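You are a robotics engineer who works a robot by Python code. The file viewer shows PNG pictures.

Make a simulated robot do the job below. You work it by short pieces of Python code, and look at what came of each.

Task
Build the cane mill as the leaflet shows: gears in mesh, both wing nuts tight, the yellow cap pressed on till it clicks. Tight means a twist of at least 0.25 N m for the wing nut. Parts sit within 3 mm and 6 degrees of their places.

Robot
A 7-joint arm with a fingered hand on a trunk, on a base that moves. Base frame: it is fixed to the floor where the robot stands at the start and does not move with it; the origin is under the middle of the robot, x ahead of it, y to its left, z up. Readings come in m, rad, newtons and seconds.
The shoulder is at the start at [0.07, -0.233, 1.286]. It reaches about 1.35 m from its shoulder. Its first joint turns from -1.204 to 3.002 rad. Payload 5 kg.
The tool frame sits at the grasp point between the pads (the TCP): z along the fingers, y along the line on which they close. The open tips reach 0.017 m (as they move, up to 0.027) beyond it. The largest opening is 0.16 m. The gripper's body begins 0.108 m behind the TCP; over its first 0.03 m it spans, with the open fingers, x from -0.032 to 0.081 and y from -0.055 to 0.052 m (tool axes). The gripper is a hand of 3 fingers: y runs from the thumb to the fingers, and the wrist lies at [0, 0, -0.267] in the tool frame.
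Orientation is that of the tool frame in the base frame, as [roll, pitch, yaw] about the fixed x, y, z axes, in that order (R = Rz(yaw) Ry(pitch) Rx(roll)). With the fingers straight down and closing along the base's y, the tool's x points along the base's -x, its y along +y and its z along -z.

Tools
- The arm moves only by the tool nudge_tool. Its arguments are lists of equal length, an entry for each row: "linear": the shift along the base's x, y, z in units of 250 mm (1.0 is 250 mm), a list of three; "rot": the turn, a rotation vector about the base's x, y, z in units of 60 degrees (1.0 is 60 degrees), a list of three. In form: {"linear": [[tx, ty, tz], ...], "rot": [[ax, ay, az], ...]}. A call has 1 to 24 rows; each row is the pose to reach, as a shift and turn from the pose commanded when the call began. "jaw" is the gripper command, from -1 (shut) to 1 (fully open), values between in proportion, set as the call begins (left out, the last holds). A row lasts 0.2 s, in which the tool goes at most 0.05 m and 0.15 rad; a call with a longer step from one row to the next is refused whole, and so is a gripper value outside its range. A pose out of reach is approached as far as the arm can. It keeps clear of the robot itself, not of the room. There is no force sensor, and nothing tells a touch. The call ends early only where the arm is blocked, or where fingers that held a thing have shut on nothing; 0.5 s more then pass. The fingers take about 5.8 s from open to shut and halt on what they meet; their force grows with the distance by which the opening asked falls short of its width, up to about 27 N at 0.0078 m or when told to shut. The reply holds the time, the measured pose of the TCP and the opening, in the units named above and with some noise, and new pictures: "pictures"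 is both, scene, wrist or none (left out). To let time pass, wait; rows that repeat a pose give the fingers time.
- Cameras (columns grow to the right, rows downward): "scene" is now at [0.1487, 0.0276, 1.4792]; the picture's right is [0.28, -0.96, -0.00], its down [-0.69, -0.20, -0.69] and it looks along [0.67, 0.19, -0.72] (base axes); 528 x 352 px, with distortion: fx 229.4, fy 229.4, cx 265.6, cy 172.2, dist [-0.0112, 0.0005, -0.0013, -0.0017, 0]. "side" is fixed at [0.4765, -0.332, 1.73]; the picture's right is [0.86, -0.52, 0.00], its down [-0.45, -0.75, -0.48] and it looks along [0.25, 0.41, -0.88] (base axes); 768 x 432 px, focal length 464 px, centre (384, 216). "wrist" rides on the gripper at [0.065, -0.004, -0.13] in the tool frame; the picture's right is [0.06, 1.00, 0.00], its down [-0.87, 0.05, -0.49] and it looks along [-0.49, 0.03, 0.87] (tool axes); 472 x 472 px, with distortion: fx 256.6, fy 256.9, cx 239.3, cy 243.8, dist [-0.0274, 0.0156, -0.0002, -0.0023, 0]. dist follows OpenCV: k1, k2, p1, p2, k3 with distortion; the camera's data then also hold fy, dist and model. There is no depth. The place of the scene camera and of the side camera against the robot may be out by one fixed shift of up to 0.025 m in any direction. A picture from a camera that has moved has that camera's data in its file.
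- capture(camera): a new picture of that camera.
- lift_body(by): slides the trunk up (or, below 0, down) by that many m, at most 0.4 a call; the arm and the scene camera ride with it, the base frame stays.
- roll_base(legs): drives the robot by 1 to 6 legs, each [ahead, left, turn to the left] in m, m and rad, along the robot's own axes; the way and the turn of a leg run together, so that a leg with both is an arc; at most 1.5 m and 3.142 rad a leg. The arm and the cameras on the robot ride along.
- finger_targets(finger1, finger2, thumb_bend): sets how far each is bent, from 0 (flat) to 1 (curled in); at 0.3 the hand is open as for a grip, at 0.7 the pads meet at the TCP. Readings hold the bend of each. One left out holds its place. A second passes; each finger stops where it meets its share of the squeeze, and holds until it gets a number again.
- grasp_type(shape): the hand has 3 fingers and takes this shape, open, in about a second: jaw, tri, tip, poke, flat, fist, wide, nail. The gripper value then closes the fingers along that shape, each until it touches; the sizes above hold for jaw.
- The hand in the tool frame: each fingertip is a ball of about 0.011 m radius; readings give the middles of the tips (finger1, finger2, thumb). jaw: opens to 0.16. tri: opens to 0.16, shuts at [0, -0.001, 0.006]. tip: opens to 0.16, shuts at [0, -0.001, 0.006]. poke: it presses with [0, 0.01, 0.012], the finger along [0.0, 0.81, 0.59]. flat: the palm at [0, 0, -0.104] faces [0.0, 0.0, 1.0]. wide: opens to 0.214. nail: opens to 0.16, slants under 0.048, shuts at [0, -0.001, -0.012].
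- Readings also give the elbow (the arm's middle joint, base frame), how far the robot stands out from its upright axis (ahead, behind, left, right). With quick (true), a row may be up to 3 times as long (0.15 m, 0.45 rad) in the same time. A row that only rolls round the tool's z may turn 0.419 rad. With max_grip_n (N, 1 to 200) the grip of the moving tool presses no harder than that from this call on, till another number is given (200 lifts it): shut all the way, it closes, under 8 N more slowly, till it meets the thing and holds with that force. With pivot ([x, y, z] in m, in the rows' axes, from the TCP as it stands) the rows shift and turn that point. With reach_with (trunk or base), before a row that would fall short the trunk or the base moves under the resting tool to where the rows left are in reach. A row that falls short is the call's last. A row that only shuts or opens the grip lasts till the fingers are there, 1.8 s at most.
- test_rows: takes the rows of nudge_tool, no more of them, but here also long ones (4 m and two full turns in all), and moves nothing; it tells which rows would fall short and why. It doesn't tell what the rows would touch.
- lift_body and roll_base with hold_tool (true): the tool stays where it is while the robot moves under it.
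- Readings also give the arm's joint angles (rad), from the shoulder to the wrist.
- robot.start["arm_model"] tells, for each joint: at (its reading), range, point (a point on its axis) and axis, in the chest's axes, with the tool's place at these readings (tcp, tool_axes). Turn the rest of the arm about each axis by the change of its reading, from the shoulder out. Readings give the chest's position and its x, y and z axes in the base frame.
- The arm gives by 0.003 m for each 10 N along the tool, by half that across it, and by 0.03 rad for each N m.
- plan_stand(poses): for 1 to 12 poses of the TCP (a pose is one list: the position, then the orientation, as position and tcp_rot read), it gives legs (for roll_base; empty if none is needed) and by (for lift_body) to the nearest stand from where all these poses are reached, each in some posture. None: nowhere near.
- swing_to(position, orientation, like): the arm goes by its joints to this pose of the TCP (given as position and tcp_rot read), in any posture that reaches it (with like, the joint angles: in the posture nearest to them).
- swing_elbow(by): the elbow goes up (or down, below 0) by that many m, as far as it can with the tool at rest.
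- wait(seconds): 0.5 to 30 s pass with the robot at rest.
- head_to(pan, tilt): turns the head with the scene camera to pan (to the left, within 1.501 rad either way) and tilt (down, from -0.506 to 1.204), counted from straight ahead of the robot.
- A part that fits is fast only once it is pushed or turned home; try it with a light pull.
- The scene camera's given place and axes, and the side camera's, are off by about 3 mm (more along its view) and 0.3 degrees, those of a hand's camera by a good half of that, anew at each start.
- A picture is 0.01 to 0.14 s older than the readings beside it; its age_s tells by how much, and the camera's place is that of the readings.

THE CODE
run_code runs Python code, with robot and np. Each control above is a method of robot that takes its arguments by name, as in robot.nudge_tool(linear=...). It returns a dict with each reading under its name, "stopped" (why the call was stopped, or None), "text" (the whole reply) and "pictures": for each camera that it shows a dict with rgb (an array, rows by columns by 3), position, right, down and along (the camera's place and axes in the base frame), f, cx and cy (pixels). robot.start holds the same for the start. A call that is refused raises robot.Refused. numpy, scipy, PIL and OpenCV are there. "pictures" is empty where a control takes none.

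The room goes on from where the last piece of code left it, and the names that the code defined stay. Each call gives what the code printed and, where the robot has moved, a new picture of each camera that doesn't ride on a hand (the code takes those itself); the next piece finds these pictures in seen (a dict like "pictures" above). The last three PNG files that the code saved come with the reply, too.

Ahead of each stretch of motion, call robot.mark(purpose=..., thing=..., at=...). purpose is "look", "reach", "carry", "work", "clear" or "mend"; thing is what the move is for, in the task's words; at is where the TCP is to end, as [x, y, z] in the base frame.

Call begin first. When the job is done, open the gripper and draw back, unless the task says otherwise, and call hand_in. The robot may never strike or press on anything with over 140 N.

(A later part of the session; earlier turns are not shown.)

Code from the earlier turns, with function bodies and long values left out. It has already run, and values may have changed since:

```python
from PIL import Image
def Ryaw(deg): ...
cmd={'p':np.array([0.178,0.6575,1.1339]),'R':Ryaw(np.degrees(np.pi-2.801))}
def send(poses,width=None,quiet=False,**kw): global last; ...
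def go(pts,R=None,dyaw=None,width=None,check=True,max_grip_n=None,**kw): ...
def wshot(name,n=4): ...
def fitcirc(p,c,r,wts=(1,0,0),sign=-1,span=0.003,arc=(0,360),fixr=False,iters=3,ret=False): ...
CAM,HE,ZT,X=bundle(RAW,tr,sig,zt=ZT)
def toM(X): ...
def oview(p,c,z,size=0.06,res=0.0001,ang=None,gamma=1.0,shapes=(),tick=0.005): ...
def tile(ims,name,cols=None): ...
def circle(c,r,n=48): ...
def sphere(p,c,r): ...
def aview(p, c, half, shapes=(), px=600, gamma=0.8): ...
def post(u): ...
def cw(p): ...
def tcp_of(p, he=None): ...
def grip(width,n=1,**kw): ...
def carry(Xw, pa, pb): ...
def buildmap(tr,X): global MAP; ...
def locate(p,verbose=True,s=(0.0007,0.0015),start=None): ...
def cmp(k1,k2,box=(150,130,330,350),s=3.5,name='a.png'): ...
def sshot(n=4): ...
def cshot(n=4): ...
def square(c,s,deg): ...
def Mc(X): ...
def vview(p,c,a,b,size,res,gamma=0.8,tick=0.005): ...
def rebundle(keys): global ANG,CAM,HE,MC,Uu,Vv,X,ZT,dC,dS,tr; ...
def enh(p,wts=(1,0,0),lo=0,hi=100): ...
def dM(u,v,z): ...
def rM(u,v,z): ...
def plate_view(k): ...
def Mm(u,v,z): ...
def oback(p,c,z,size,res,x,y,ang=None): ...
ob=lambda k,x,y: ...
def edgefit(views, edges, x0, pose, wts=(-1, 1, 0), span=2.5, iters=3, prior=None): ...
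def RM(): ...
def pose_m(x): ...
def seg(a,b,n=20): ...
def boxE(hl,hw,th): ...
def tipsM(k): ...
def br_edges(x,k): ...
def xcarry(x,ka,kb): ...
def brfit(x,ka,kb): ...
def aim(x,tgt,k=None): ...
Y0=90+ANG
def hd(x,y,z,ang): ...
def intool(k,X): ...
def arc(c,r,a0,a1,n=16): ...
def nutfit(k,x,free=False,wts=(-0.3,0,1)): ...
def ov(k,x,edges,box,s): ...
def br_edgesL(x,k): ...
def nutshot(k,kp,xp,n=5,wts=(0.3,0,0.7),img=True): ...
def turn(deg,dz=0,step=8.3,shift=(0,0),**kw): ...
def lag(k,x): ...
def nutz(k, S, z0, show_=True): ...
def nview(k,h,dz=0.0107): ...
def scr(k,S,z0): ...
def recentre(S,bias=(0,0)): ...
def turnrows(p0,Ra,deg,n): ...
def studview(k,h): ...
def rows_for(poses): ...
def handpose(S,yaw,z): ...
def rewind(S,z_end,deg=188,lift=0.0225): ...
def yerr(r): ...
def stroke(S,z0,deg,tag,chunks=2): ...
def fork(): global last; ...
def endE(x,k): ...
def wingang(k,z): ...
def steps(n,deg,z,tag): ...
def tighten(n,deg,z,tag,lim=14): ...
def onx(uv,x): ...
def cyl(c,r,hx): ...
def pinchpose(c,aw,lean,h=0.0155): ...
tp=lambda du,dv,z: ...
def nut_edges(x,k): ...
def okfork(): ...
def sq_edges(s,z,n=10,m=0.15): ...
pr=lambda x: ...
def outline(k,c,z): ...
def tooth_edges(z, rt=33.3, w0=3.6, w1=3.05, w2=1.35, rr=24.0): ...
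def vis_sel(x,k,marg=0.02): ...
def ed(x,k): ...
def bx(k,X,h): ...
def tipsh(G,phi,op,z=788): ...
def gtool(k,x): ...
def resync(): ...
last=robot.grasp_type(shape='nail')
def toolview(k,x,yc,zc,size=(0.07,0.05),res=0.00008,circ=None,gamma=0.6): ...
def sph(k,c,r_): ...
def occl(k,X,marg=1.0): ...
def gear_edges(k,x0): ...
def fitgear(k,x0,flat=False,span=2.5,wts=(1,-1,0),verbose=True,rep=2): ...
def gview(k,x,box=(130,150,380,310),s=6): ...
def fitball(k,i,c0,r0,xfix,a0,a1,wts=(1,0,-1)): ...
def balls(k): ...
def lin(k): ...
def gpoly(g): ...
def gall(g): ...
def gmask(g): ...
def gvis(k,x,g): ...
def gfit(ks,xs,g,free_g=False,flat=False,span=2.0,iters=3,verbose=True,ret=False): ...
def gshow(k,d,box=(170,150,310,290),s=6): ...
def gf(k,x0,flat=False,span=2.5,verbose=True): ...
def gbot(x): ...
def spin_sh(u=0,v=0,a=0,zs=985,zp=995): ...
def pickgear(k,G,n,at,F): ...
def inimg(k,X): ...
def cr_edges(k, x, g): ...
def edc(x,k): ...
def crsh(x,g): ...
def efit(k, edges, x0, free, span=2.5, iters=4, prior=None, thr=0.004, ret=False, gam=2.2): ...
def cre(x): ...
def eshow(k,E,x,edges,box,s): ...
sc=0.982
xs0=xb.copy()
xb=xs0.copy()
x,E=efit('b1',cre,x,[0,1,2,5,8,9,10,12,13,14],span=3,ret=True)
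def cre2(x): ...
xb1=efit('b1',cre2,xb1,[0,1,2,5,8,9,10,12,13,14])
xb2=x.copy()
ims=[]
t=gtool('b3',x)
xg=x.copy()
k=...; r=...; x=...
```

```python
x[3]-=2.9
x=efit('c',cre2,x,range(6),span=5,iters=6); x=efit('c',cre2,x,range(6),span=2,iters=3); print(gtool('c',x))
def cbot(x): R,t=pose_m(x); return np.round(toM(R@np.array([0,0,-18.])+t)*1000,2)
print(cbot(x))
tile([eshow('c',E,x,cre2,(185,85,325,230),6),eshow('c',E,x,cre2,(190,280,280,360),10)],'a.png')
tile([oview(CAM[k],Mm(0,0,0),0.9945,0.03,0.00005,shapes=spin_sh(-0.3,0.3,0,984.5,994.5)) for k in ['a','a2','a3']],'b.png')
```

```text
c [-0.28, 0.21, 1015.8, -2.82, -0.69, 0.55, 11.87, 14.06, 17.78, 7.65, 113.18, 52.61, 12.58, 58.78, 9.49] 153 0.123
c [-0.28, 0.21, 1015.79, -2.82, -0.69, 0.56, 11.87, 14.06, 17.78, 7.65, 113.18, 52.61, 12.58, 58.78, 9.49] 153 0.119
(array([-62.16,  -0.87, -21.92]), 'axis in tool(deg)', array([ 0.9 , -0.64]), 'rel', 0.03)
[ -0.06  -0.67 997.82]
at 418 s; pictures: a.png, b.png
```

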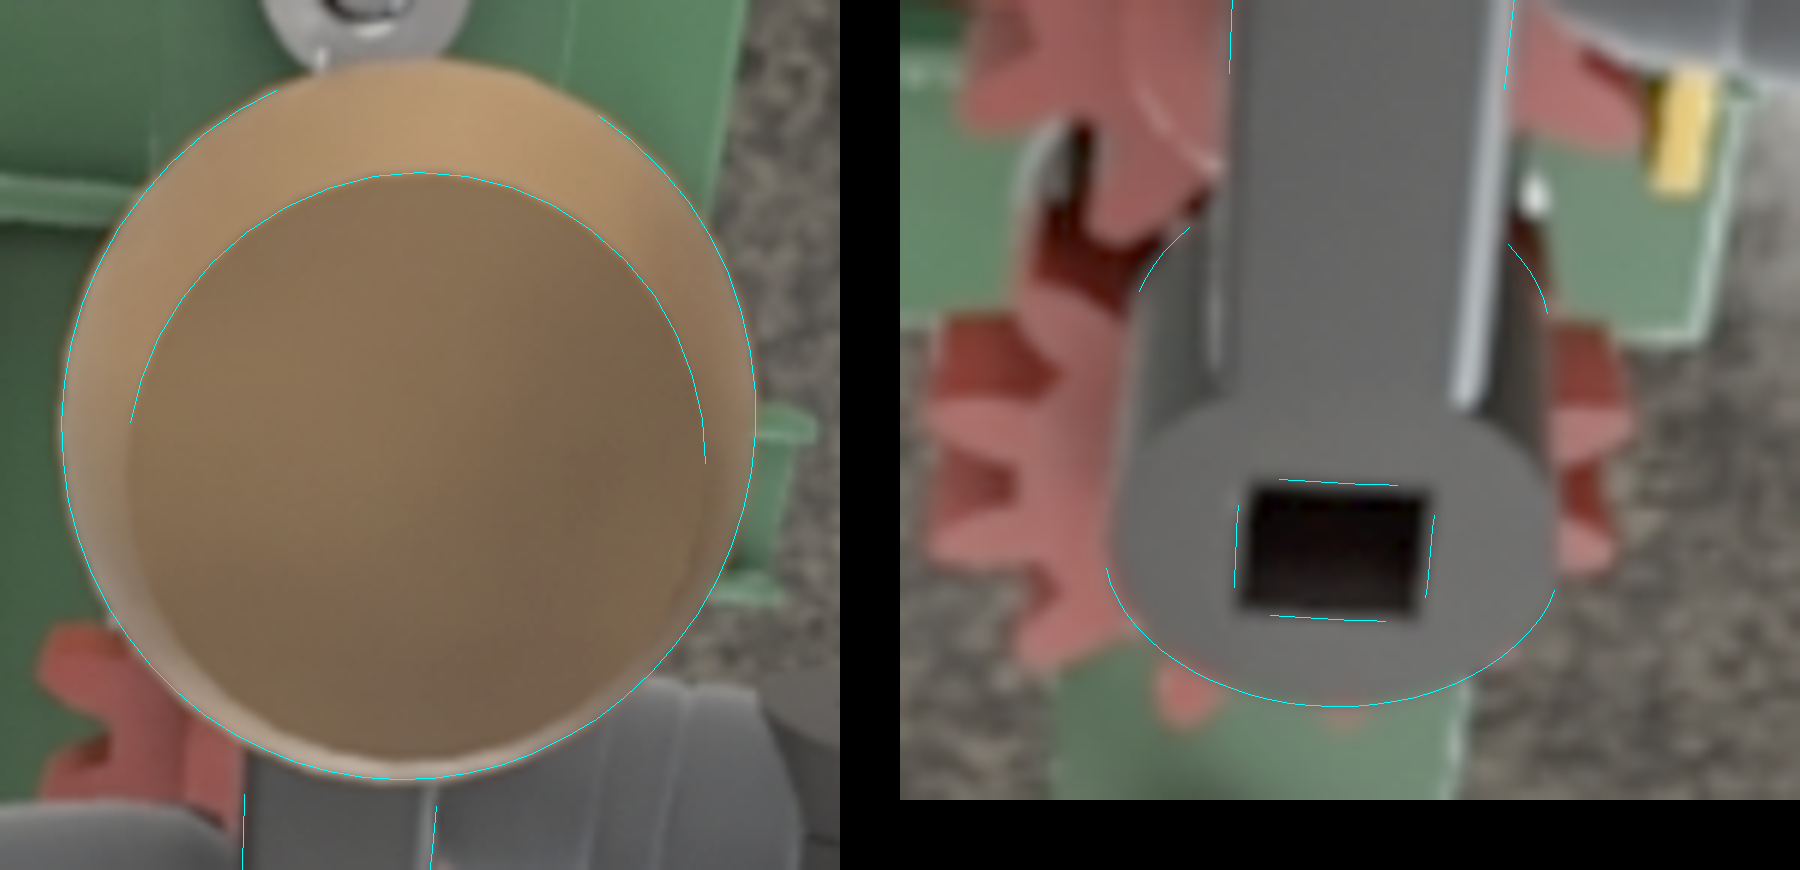

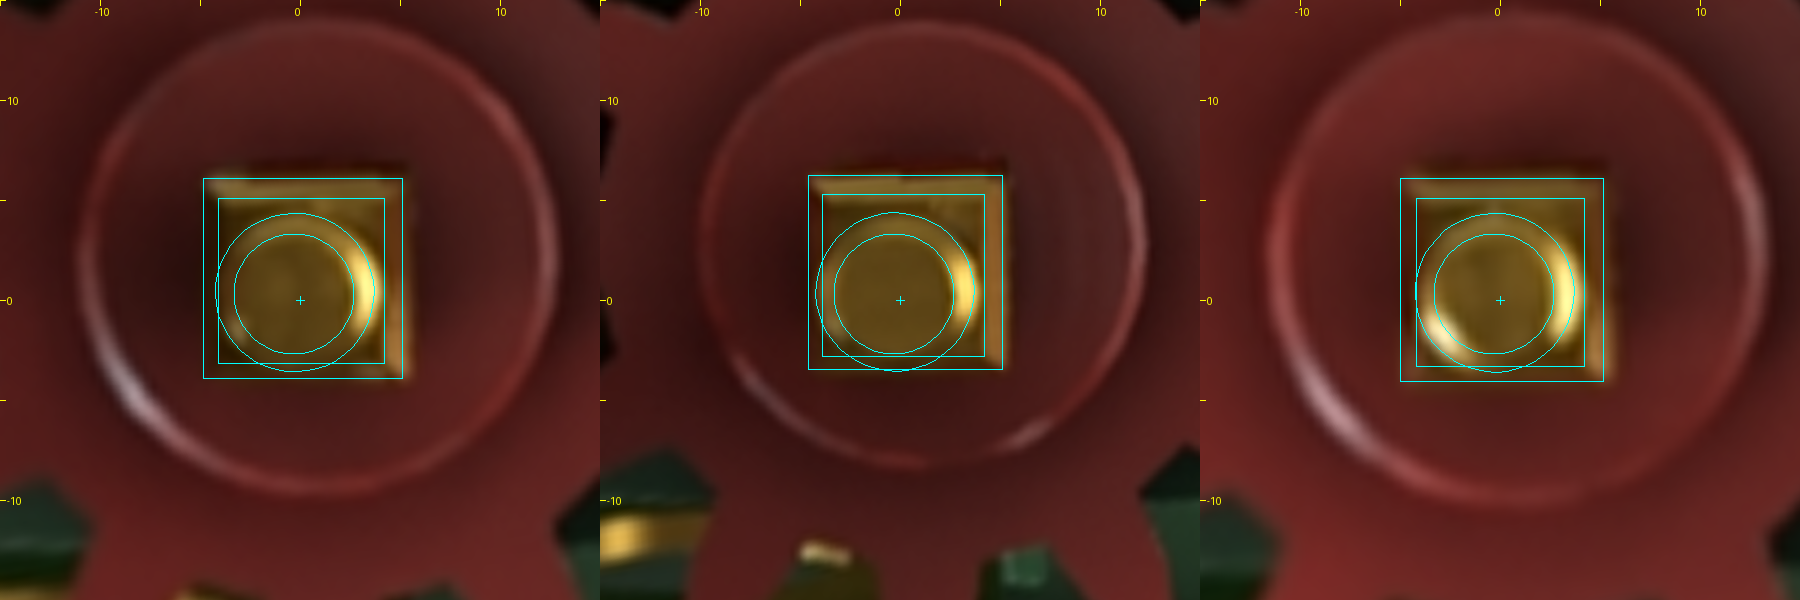

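```python
xg=x.copy()
Pt,Rt=aim(xg,[-0.3,0.3,1014.5,0,0,0])
r=send([(Pt,Rt),(Pt+dM(0,0,-2.5),Rt),(Pt+dM(0,0,-7),Rt),(Pt+dM(0,0,-10.5),Rt)])
CAM['c1']=locate(wshot('c1',6))
def cfit(k,x0):
    x=efit(k,cre2,x0,range(6),span=9,iters=7); print(gtool(k,x),cbot(x),last['fingertips']); return x
x=cfit('c1',xcarry(xg,'c','c1')); k='c1'
tile([Image.fromarray(CAM[k]['rgb']).resize((944,944),Image.BICUBIC),eshow(k,E,x,cre2,(170,75,340,360),3.3)],'a.png')
```

```text
t 419.6 stop None p [0.6366 0.3668 0.9822] err mm [-1.2 -0.6 -1.4] yaw 111.1 rerr mrad [7.9 1.5 0.5] w 0.0103 q [ 2.    0.44 -1.98  2.09 -1.2   0.22  0.02]
locate n 190 med 0.06 d [-0.1  0.2 -0.2 -0.2 -0.8 -0.1] | tcpM [ 62.8  -0.7 983.2] tcp-cmd [-0.  -0.8 -0.4] rot [ 6.4  0.5 -0.3]
c1 [0.46, -0.12, 1004.56, 0.32, 0.35, 0.06, 11.87, 14.06, 17.78, 7.65, 113.18, 52.61, 12.58, 58.78, 9.49] 153 0.128
(array([-62.13,  -0.89, -21.98]), 'axis in tool(deg)', array([ 0.97, -0.54]), 'rel', 0.03) [  0.35  -0.02 986.56] [[0.0146, 0.0149, -0.0127], [-0.0145, 0.0153, -0.0118], [-0.0001, -0.0177, -0.0126]]
at 420 s; pictures: scene, side, a.png
```

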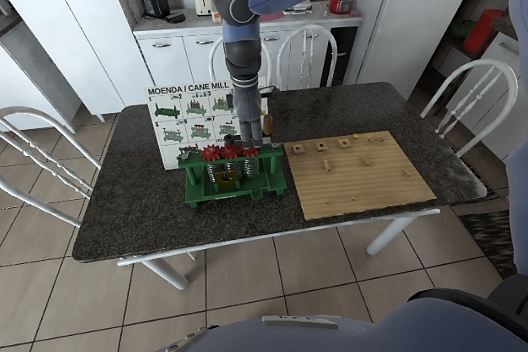

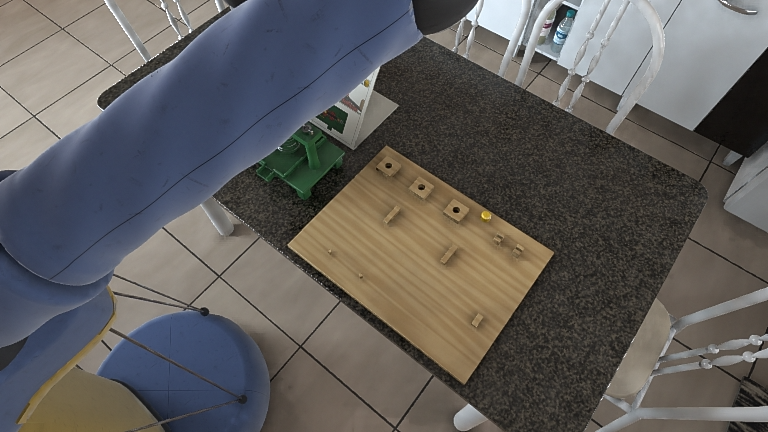

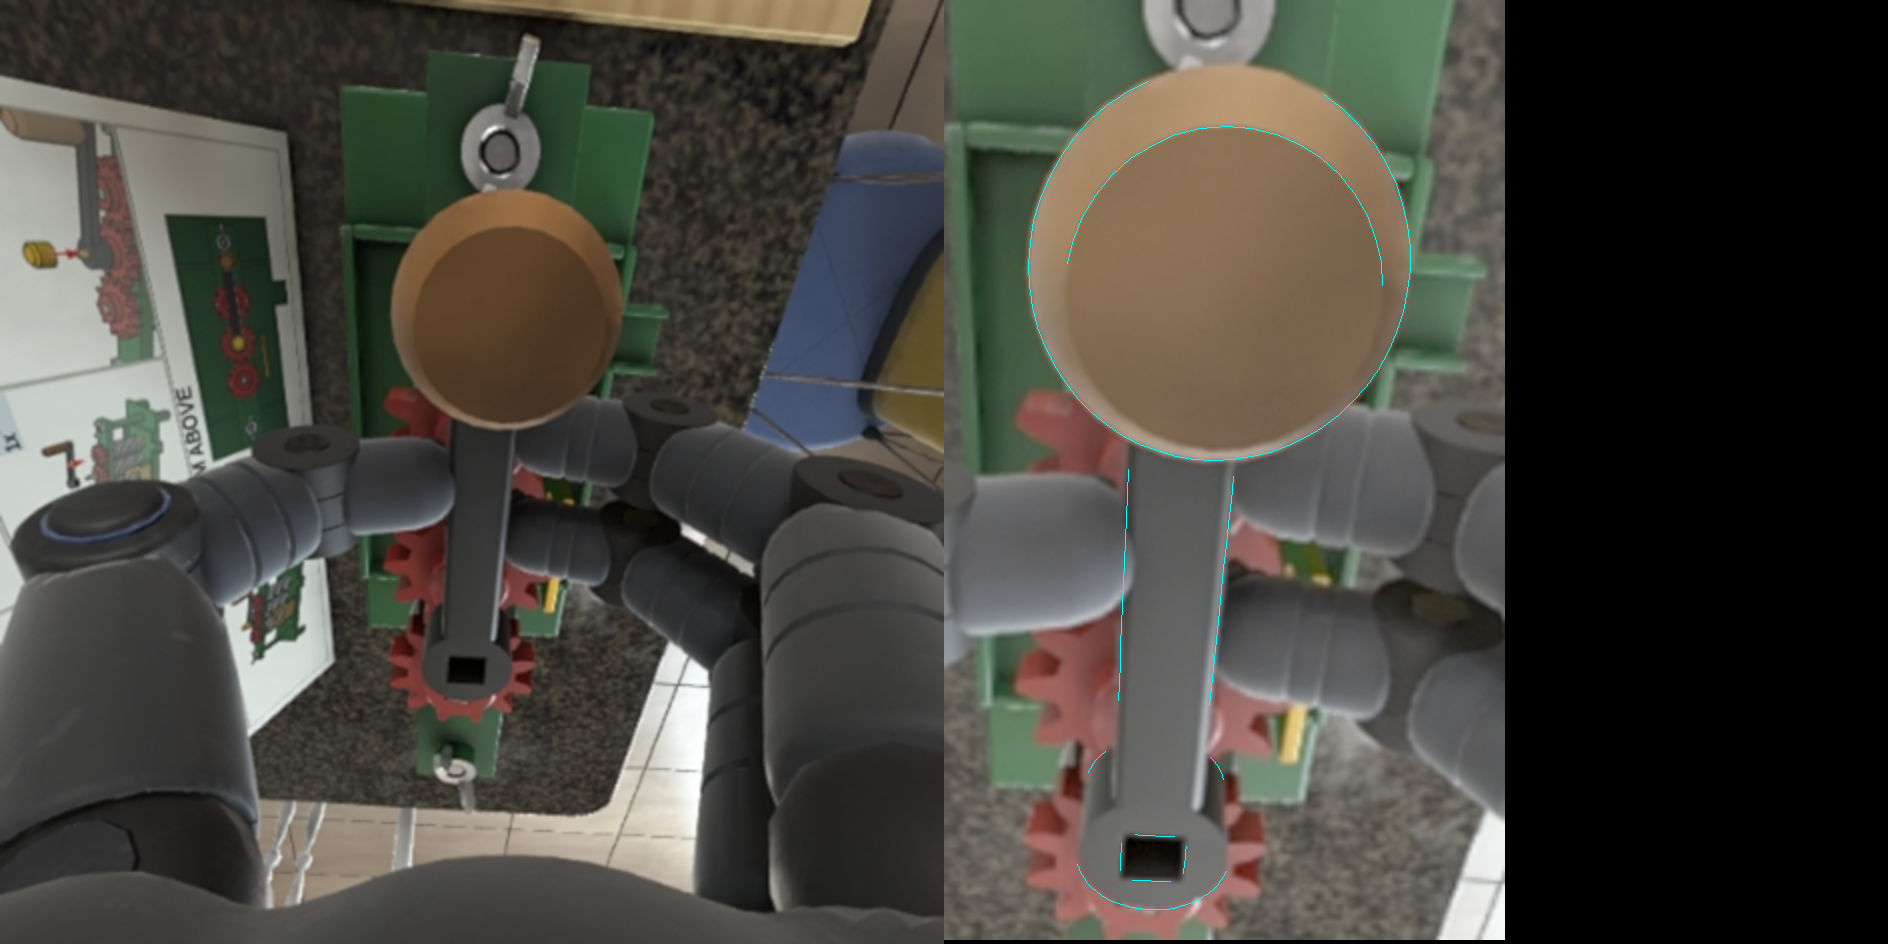

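```python
xg=x.copy()
p0=cmd['p']+dM(-0.5,0.3,0); R_=cmd['R'].copy()
r=send([(p0+dM(0,0,-z),R_) for z in (1,3.5,6.5,9)])
CAM['c2']=locate(wshot('c2',6)); k='c2'
x=cfit('c2',xcarry(xg,'c1','c2'))
if not r['stopped'] and x[2]<997.3 and abs(x[4])<1.5:
    xg=x.copy()
    r=go([cmd['p']+dM(0.5*(-0.3-x[0]),0.5*(0.3-x[1]),981.8-x[2])],v=0.005,acc=0.002)
    CAM['c3']=locate(wshot('c3',6)); k='c3'
    x=cfit('c3',xcarry(xg,'c2','c3'))
tile([Image.fromarray(CAM[k]['rgb']).resize((944,944),Image.BICUBIC),eshow(k,E,x,cre2,(190,280,280,370),10)],'a.png')
```

```text
t 420.7 stop None p [0.6393 0.3675 0.975 ] err mm [ 1.4 -0.4  0.4] yaw 111.1 rerr mrad [7.9 1.5 0.5] w 0.0103 q [ 1.99  0.44 -1.99  2.09 -1.2   0.2   0.01]
locate n 184 med 0.07 d [ 0.6 -0.1  0.3  0.4 -0.2  0.7] | tcpM [ 62.    1.1 975.9] tcp-cmd [ 1.2 -0.1  1.2] rot [6.1 1.2 0.4]
c2 [-0.28, 0.76, 997.92, -0.23, 1.01, 0.92, 11.87, 14.06, 17.78, 7.65, 113.18, 52.61, 12.58, 58.78, 9.49] 154 0.122
(array([-62.07,  -0.05, -22.72]), 'axis in tool(deg)', array([ 1.63, -1.06]), 'rel', 0.84) [ -0.59   0.68 979.93] [[0.0146, 0.0149, -0.0127], [-0.0145, 0.0153, -0.0118], [-0.0001, -0.0177, -0.0126]]
at 421 s; pictures: scene, side, a.png
```

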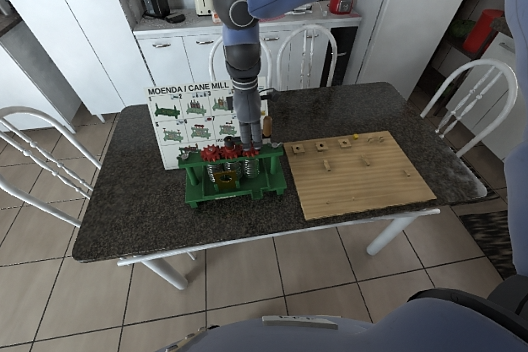

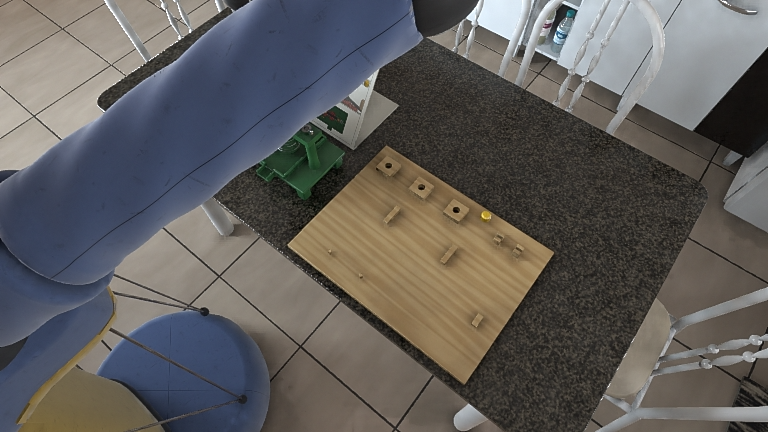

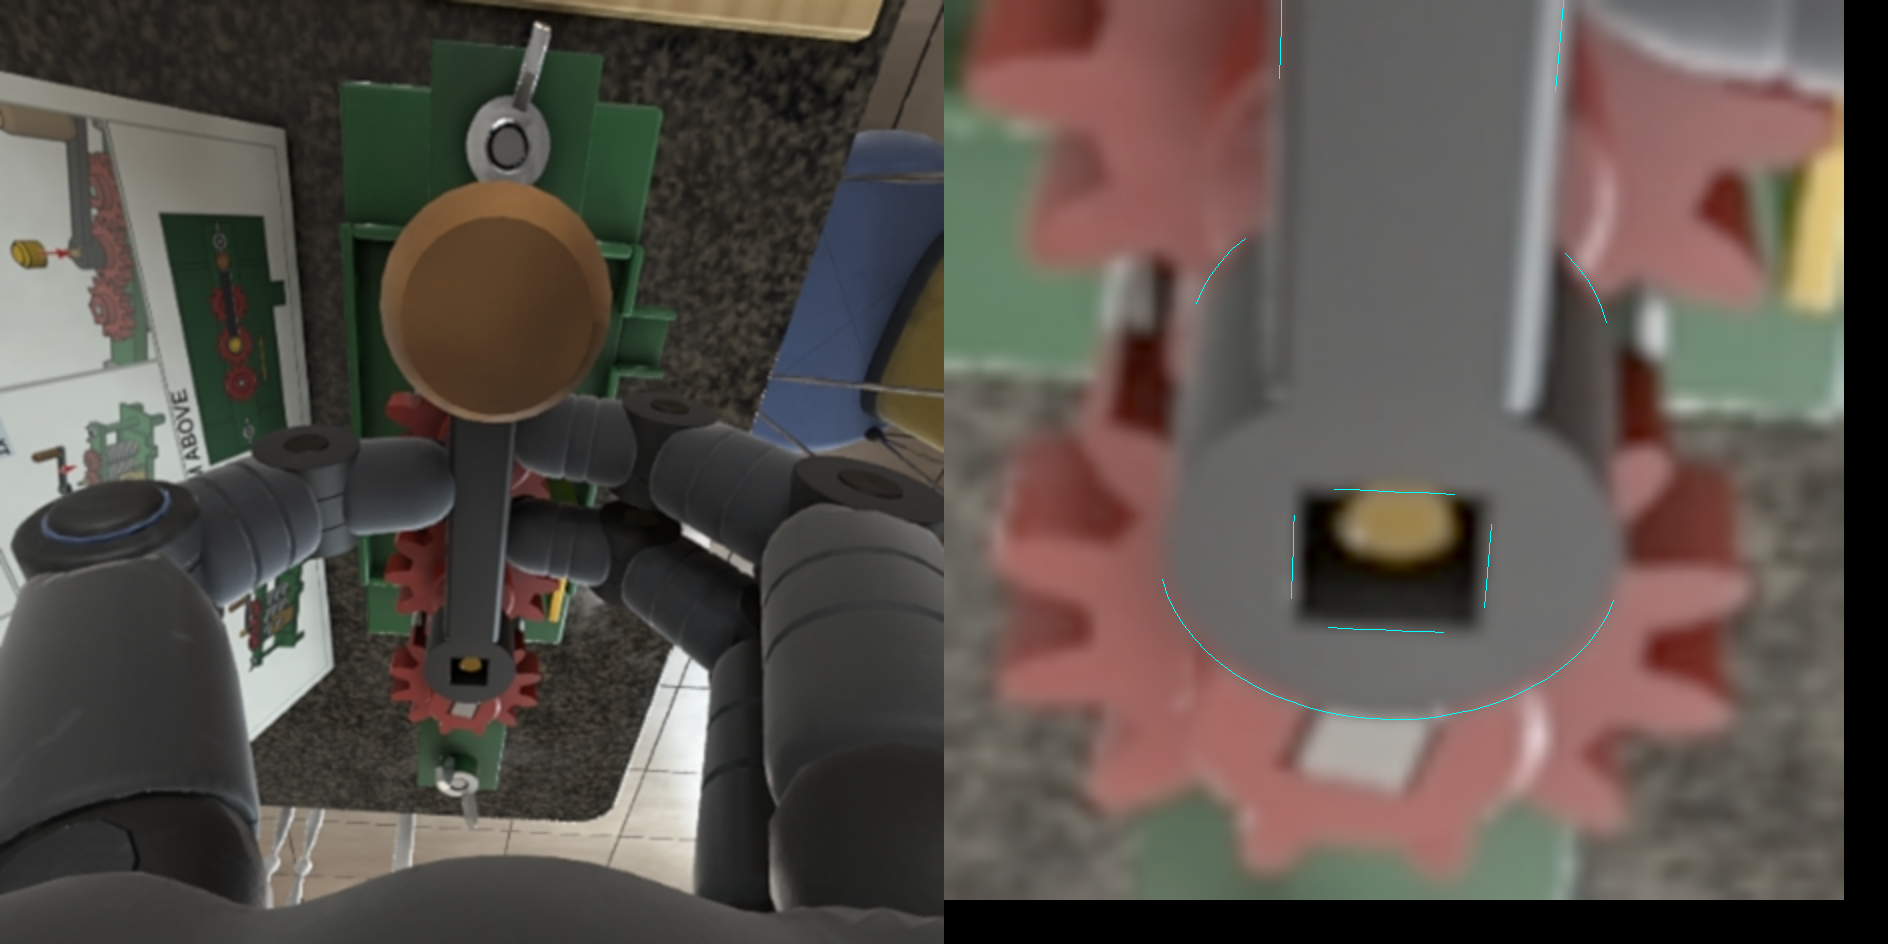

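```python
xg=x.copy()
p0=cmd['p']+dM(0.1,-1.0,0); R_=cmd['R'].copy()
r=send([(p0+dM(0,0,-z),R_) for z in (0.5,3,7,10.5,13,14)])
CAM['c3']=locate(wshot('c3',6)); k='c3'
x=cfit('c3',xcarry(xg,'c2','c3'))
tile([Image.fromarray(CAM[k]['rgb']).resize((944,944),Image.BICUBIC),eshow(k,E,x,cre2,(190,280,280,370),10)],'a.png')
```

```text
t 422.6 stop None p [0.6375 0.3674 0.9608] err mm [ 0.5 -0.1  0.2] yaw 111.0 rerr mrad [ 8.9  1.9 -1.5] w 0.0108 q [ 1.98  0.43 -2.    2.09 -1.18  0.18  0.02]
locate n 169 med 0.06 d [-0.1  0.4  0.4  0.9 -1.  -1.6] | tcpM [ 62.   -0.2 961.4] tcp-cmd [ 0.9 -0.   0.8] rot [ 7.   1.  -0.4]
c3 [-0.25, 0.4, 983.8, 0.4, 1.12, -0.04, 11.87, 14.06, 17.78, 7.65, 113.18, 52.61, 12.58, 58.78, 9.49] 153 0.159
(array([-62.01,  -0.92, -22.97]), 'axis in tool(deg)', array([ 1.7 , -0.45]), 'rel', -0.08) [ -0.6    0.52 965.81] [[0.0146, 0.0149, -0.0127], [-0.0145, 0.0153, -0.0118], [-0.0001, -0.0177, -0.0126]]
at 423 s; pictures: scene, side, a.png
```

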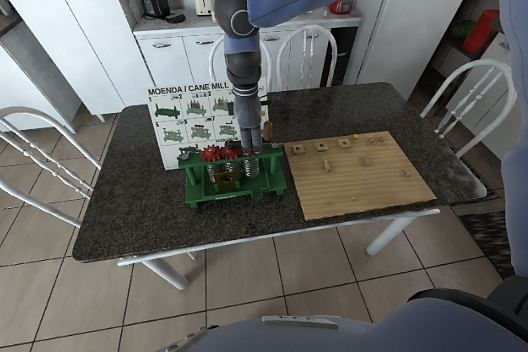

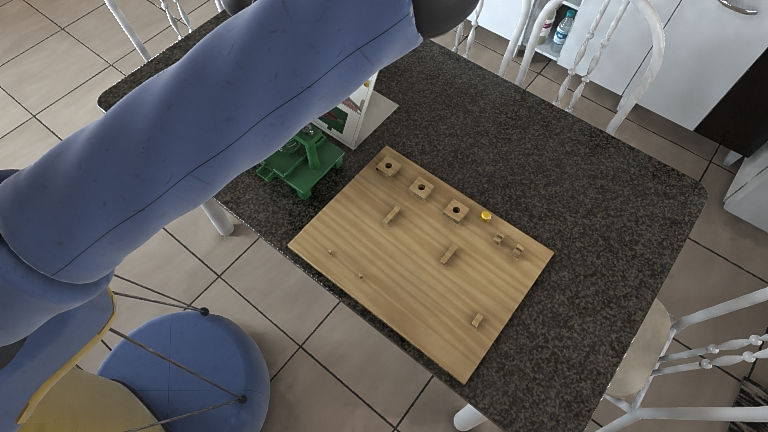

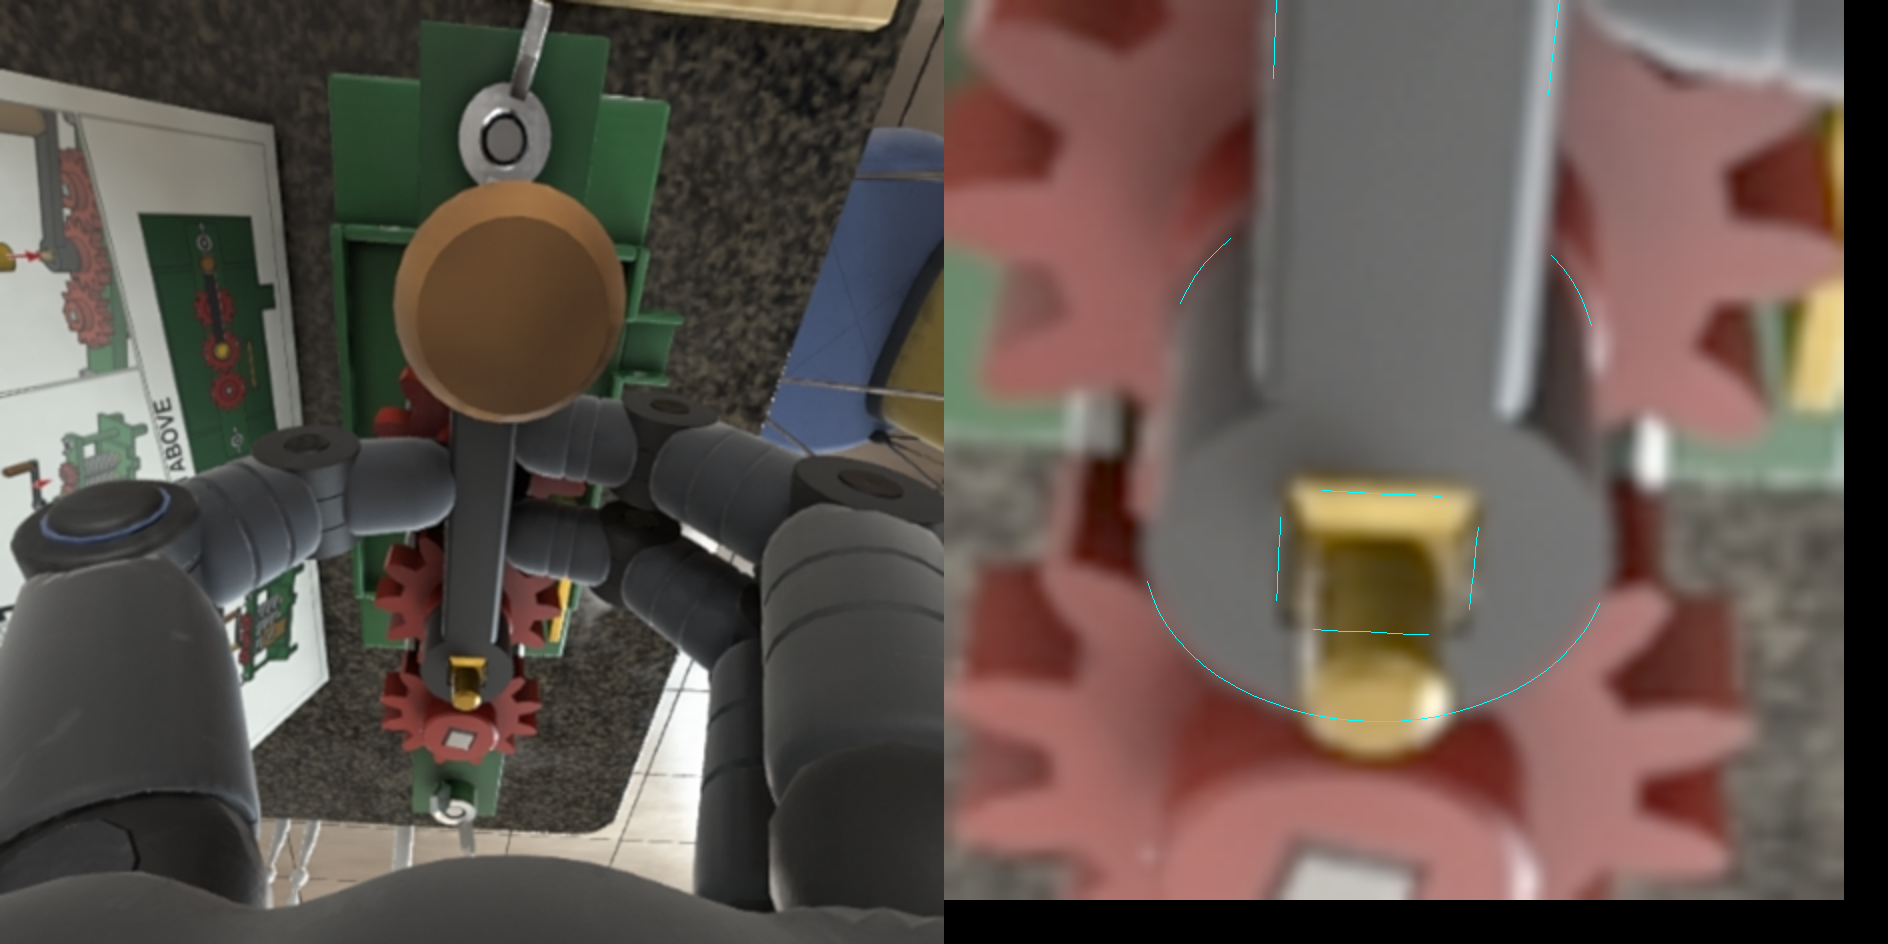

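```python
xg=x.copy()
R_=rM(0,-24,0)@cmd['R']; p0=cmd['p']+dM(0.3,0,0)
r=send([(p0,rM(0,-14,0)@cmd['R']),(p0,R_)])
CAM['c4']=locate(wshot('c4',6)); x=cfit('c4',xcarry(xg,'c3','c4')); xg=x.copy()
robot.mark(purpose="clear",thing="crank",at=[float(v) for v in p0+dM(0,0,45)])
r=send([(p0+dM(0,0,z),R_) for z in (0,0.3,3,12,28,45)],width=0.028)
CAM['c5']=locate(wshot('c5',6)); k='c5'; x=cfit('c5',xg); XK=x.copy()
tile([Image.fromarray(CAM[k]['rgb']).resize((944,944),Image.BICUBIC),eshow(k,E,x,cre2,(170,75,340,340),3.5)],'a.png')
def cape(x,k):
    r_,H,r2,H2=x[6:10]; R,t=pose_m(np.array(x[:6])); cp=np.linalg.solve(R,CAM[k]['position']-t); az=np.degrees(np.arctan2(cp[1],cp[0])); 
    return az
def capedges(az,steep=True):
    def f(x):
        r_,H,r2,H2=x[6:10]
        E=[arc([0,0,0],r_,az-75,az+75,20),arc([0,0,H],r_,az-75,az+75,20)]
        E+=[arc([0,0,H],r_,az+95,az+265,24),arc([0,0,H2],r2,az-110,az+110,20)] if steep else [arc([0,0,H2],r2,az+150,az+210,8),arc([0,0,H2],r2,az-70,az+70,12)]
        for q in (-87,87): a=np.radians(az+q); E.append(seg([r_*np.cos(a),r_*np.sin(a),2],[r_*np.cos(a),r_*np.sin(a),H-1],6))
        return E
    return f
for k in ['U','V','V8']:
    x0=np.array([526.7,151.2,774.4,0,0,0,11.3,14,8.3,17]); y=efit(k,capedges(cape(x0,k),False),x0,[0,1,6,7,8,9],span=2.5)
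print(Mc(fitcirc(CAM['H'],Mm(526.7,151.2,788.4),0.011,wts=(0.5,0.5,-1))[0]),fitcirc(CAM['H'],Mm(526.7,151.2,788.4),0.011,wts=(0.5,0.5,-1))[1:])
```

```text
t 423.3 stop None p [0.6365 0.3676 0.9614] err mm [-0.6  0.4  0.8] yaw 111.0 rerr mrad [ 1.6  1.2 -0.6] w 0.0108 q [ 1.98  0.41 -2.01  2.08 -1.2   0.19  0.02]
locate n 172 med 0.06 d [-0.4  0.2  0.1  1.3  0.4 -0.4] | tcpM [ 62.6  -0.6 961.5] tcp-cmd [ 0.6 -0.5  0.9] rot [ 3.7  0.  -0.1]
c4 [-0.03, -0.17, 983.78, 0.32, 0.96, 0.04, 11.87, 14.06, 17.78, 7.65, 113.18, 52.61, 12.58, 58.78, 9.49] 153 0.195
(array([-61.79,  -0.85, -24.6 ]), 'axis in tool(deg)', array([ 3.1, -0.5]), 'rel', -0.03) [ -0.33  -0.06 965.78] [[0.0146, 0.0149, -0.0127], [-0.0145, 0.0153, -0.0118], [-0.0001, -0.0177, -0.0126]]
t 425.9 stop None p [0.6372 0.3668 1.0049] err mm [ 0.1 -0.4 -0.7] yaw 111.1 rerr mrad [ 0.5 -1.4  0.5] w 0.0286 q [ 2.03  0.42 -1.97  2.09 -1.24  0.25  0.02]
locate n 213 med 0.06 d [ 0.2  0.1 -0.1  0.8  1.3  1. ] | tcpM [  61.8   -0.8 1004.7] tcp-cmd [ 0.1  0.2 -1. ] rot [ 0.1 -1.9  0.1]
c5 [-0.14, 0.19, 983.5, 1.8, 3.75, 0.9, 11.87, 14.06, 17.78, 7.65, 113.18, 52.61, 12.58, 58.78, 9.49] 168 0.2
(array([-62.74,  -0.79,  18.6 ]), 'axis in tool(deg)', array([6.14, 0.89]), 'rel', 0.77) [ -1.33   0.73 965.55] [[0.0145, 0.0241, -0.0125], [-0.0146, 0.0252, -0.0116], [0.0001, -0.0263, -0.0131]]
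U [526.75, 150.39, 774.4, 0.0, 0.0, 0.0, 11.11, 15.04, 8.05, 18.03] 71 0.081
V [526.64, 150.31, 774.4, 0.0, 0.0, 0.0, 11.07, 15.24, 7.93, 18.15] 72 0.137
V8 [526.56, 150.36, 774.4, 0.0, 0.0, 0.0, 10.98, 15.66, 7.95, 18.71] 72 0.145
[526.9 150.  788.4] (np.float64(0.011129723812583842), np.float64(0.05751390379258106))
at 426 s; pictures: scene, side, a.png
```

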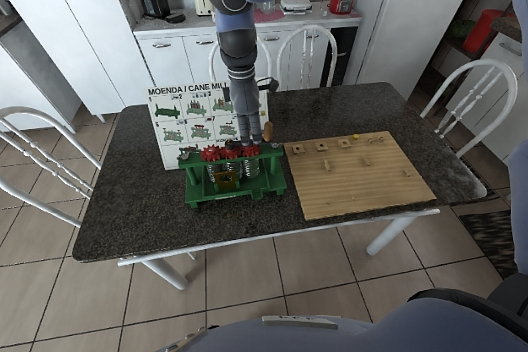

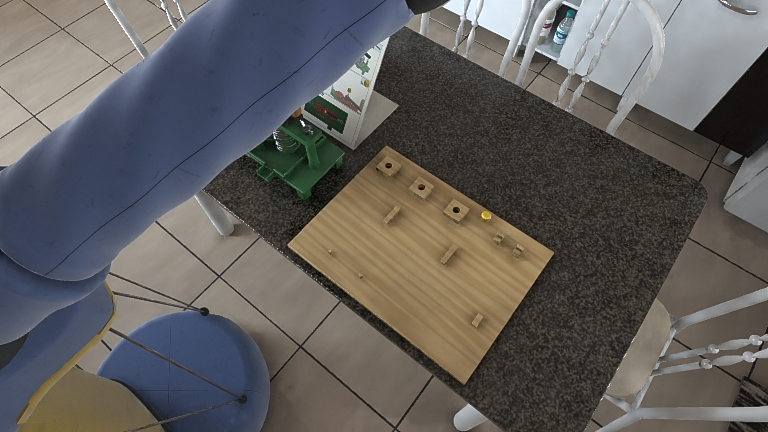

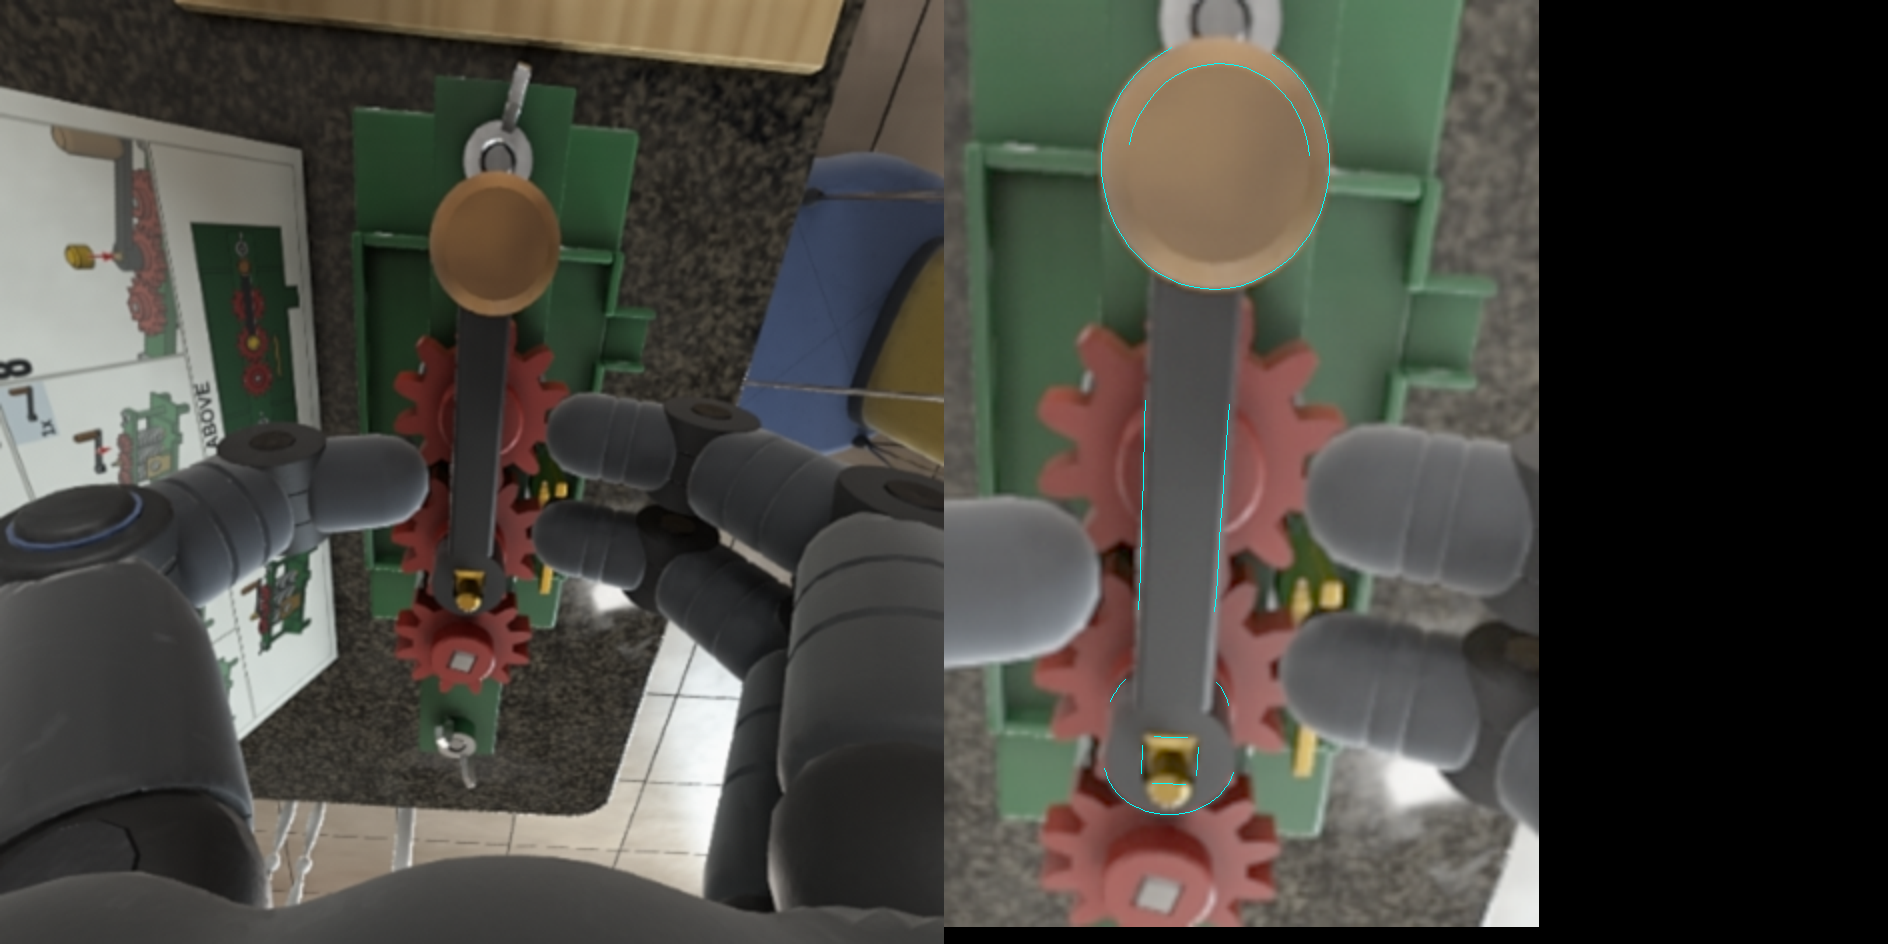

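```python
CP=np.array([526.7,150.3,774.4,0,0,0,11.05,15.1,8.0,18.1])
robot.mark(purpose="reach",thing="yellow cap",at=[float(v) for v in Mm(526.7,154,770)])
tgt=Mm(526.7,150.3+3.6,800)
r=go([Mm(64,0,1075),Mm(260,45,1040),tgt+dM(-22,-8,70),tgt],R=Ryaw(Y0),v=0.048,blend=0.045,acc=0.010,rspan=(0.1,0.85))
CAM['d']=locate(wshot('d',6)); print(last['fingertips'])
def capfit(k,x0,free=range(5),span=3,**kw):
    x=np.array(x0,float); f=capedges(cape(x,k),True); x=efit(k,f,x,free,span=span,iters=5,**kw); print(gtool(k,x)[:3]); return x,f
x,f=capfit('d',CP,[0,1,2],span=5); xd=x.copy()
x,f=capfit('d',x,[0,1,2,3,4])
tile([Image.fromarray(CAM['d']['rgb']).resize((944,944),Image.BICUBIC),eshow('d',E,x,f,(205,185,285,265),11)],'a.png')
```

```text
t 430.8 stop None p [ 0.9472 -0.012   0.8006] err mm [-1.2 -0.9  0.6] yaw 111.3 rerr mrad [ 0.9 -2.4  5.1] w 0.0286 q [ 1.79  0.91 -2.19  1.52 -1.12  0.15 -1.  ]
locate n 54 med 0.06 d [ 1.4  0.5 -1.   0.5 -0.4 -0.7] | tcpM [526.7 153.2 801.2] tcp-cmd [-0.6 -0.2  1.2] rot [ 0.  -3.8  4.6]
[[0.0145, 0.0241, -0.0125], [-0.0146, 0.0252, -0.0116], [0.0001, -0.0263, -0.0131]]
d [526.38, 150.08, 773.74, 0.0, 0.0, 0.0, 11.05, 15.1, 8.0, 18.1] 96 0.119
(array([-0.34,  3.26, 27.44]), 'axis in tool(deg)', array([ 0.08, -0.2 ]))
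d [526.37, 149.98, 773.69, -0.43, -0.02, 0.0, 11.05, 15.1, 8.0, 18.1] 96 0.121
(array([-0.35,  3.36, 27.49]), 'axis in tool(deg)', array([ 0.06, -0.64]))
at 431 s; pictures: scene, side, a.png
```

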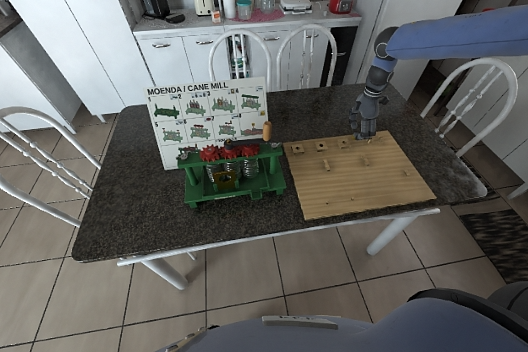

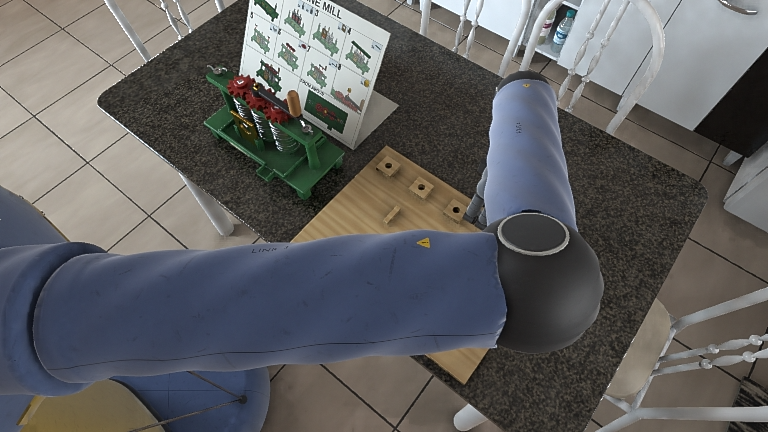

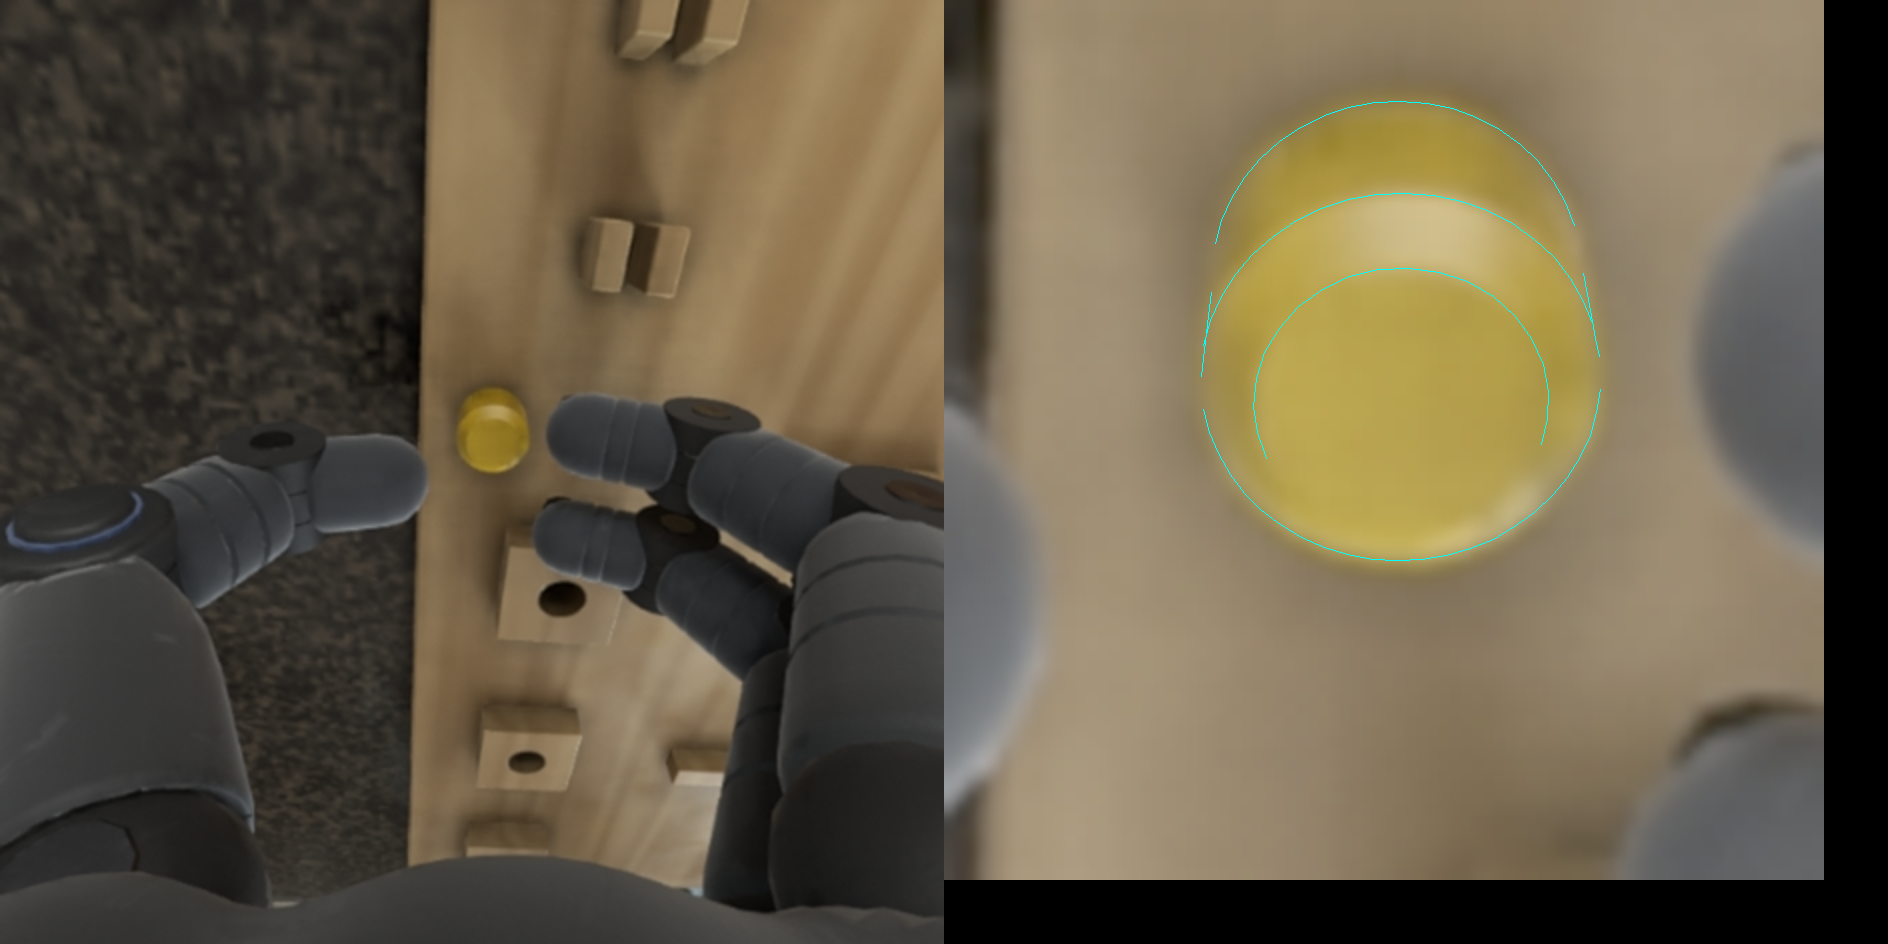

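```python
p0=cmd['p']+cmd['R']@np.array([-0.2,0,0])/1000; R_=cmd['R'].copy()
r=send([(p0+dM(0,0,-z),R_) for z in (5,14,23,28.5,31,31.7)],width=0.023)
CAM['d1']=locate(wshot('d1',6)); print(last['fingertips'],balls('d1'))
x,f=capfit('d1',xd,[0,1,2],span=5); t=gtool('d1',x)[0]; k='d1'; xd1=x.copy()
if t[2]<-2.9 and abs(t[0])<1.2:
    r=send([(cmd['p'].copy(),R_)],jaw=-1,max_grip_n=10)
    CAM['d2']=locate(wshot('d2',6)); print(last['fingertips'],balls('d2')); k='d2'
    x,f=capfit('d2',x,span=6)
tile([Image.fromarray(CAM[k]['rgb']).resize((944,944),Image.BICUBIC),eshow(k,E,x,f,(195,195,295,285),9)],'a.png')
```

```text
t 432.1 stop None p [ 0.9486 -0.0089  0.7709] err mm [0.3 2.  2.6] yaw 111.3 rerr mrad [ 0.2 -0.6  5.1] w 0.0226 q [ 1.74  0.89 -2.19  1.49 -1.09  0.14 -1.  ]
locate n 30 med 0.11 d [ 0.7  0.2  0.2  1.   0.2 -0.5] | tcpM [525.7 155.5 770.9] tcp-cmd [1.2 1.3 2.6] rot [ 1.  -3.7  4.8]
[[0.0149, 0.0214, -0.0118], [-0.0154, 0.022, -0.0121], [0.0003, -0.024, -0.0132]] [[21.7, -17.1, 10.9], [21.3, -16.6, 9.9], [-24.0, -16.5, 12.7]]
d1 [526.34, 150.32, 773.75, 0.0, 0.0, 0.0, 11.05, 15.1, 8.0, 18.1] 79 0.109
(array([ 0.63,  5.19, -2.88]), 'axis in tool(deg)', array([ 0.02, -0.22]))
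at 432 s; pictures: scene, side, a.png
```

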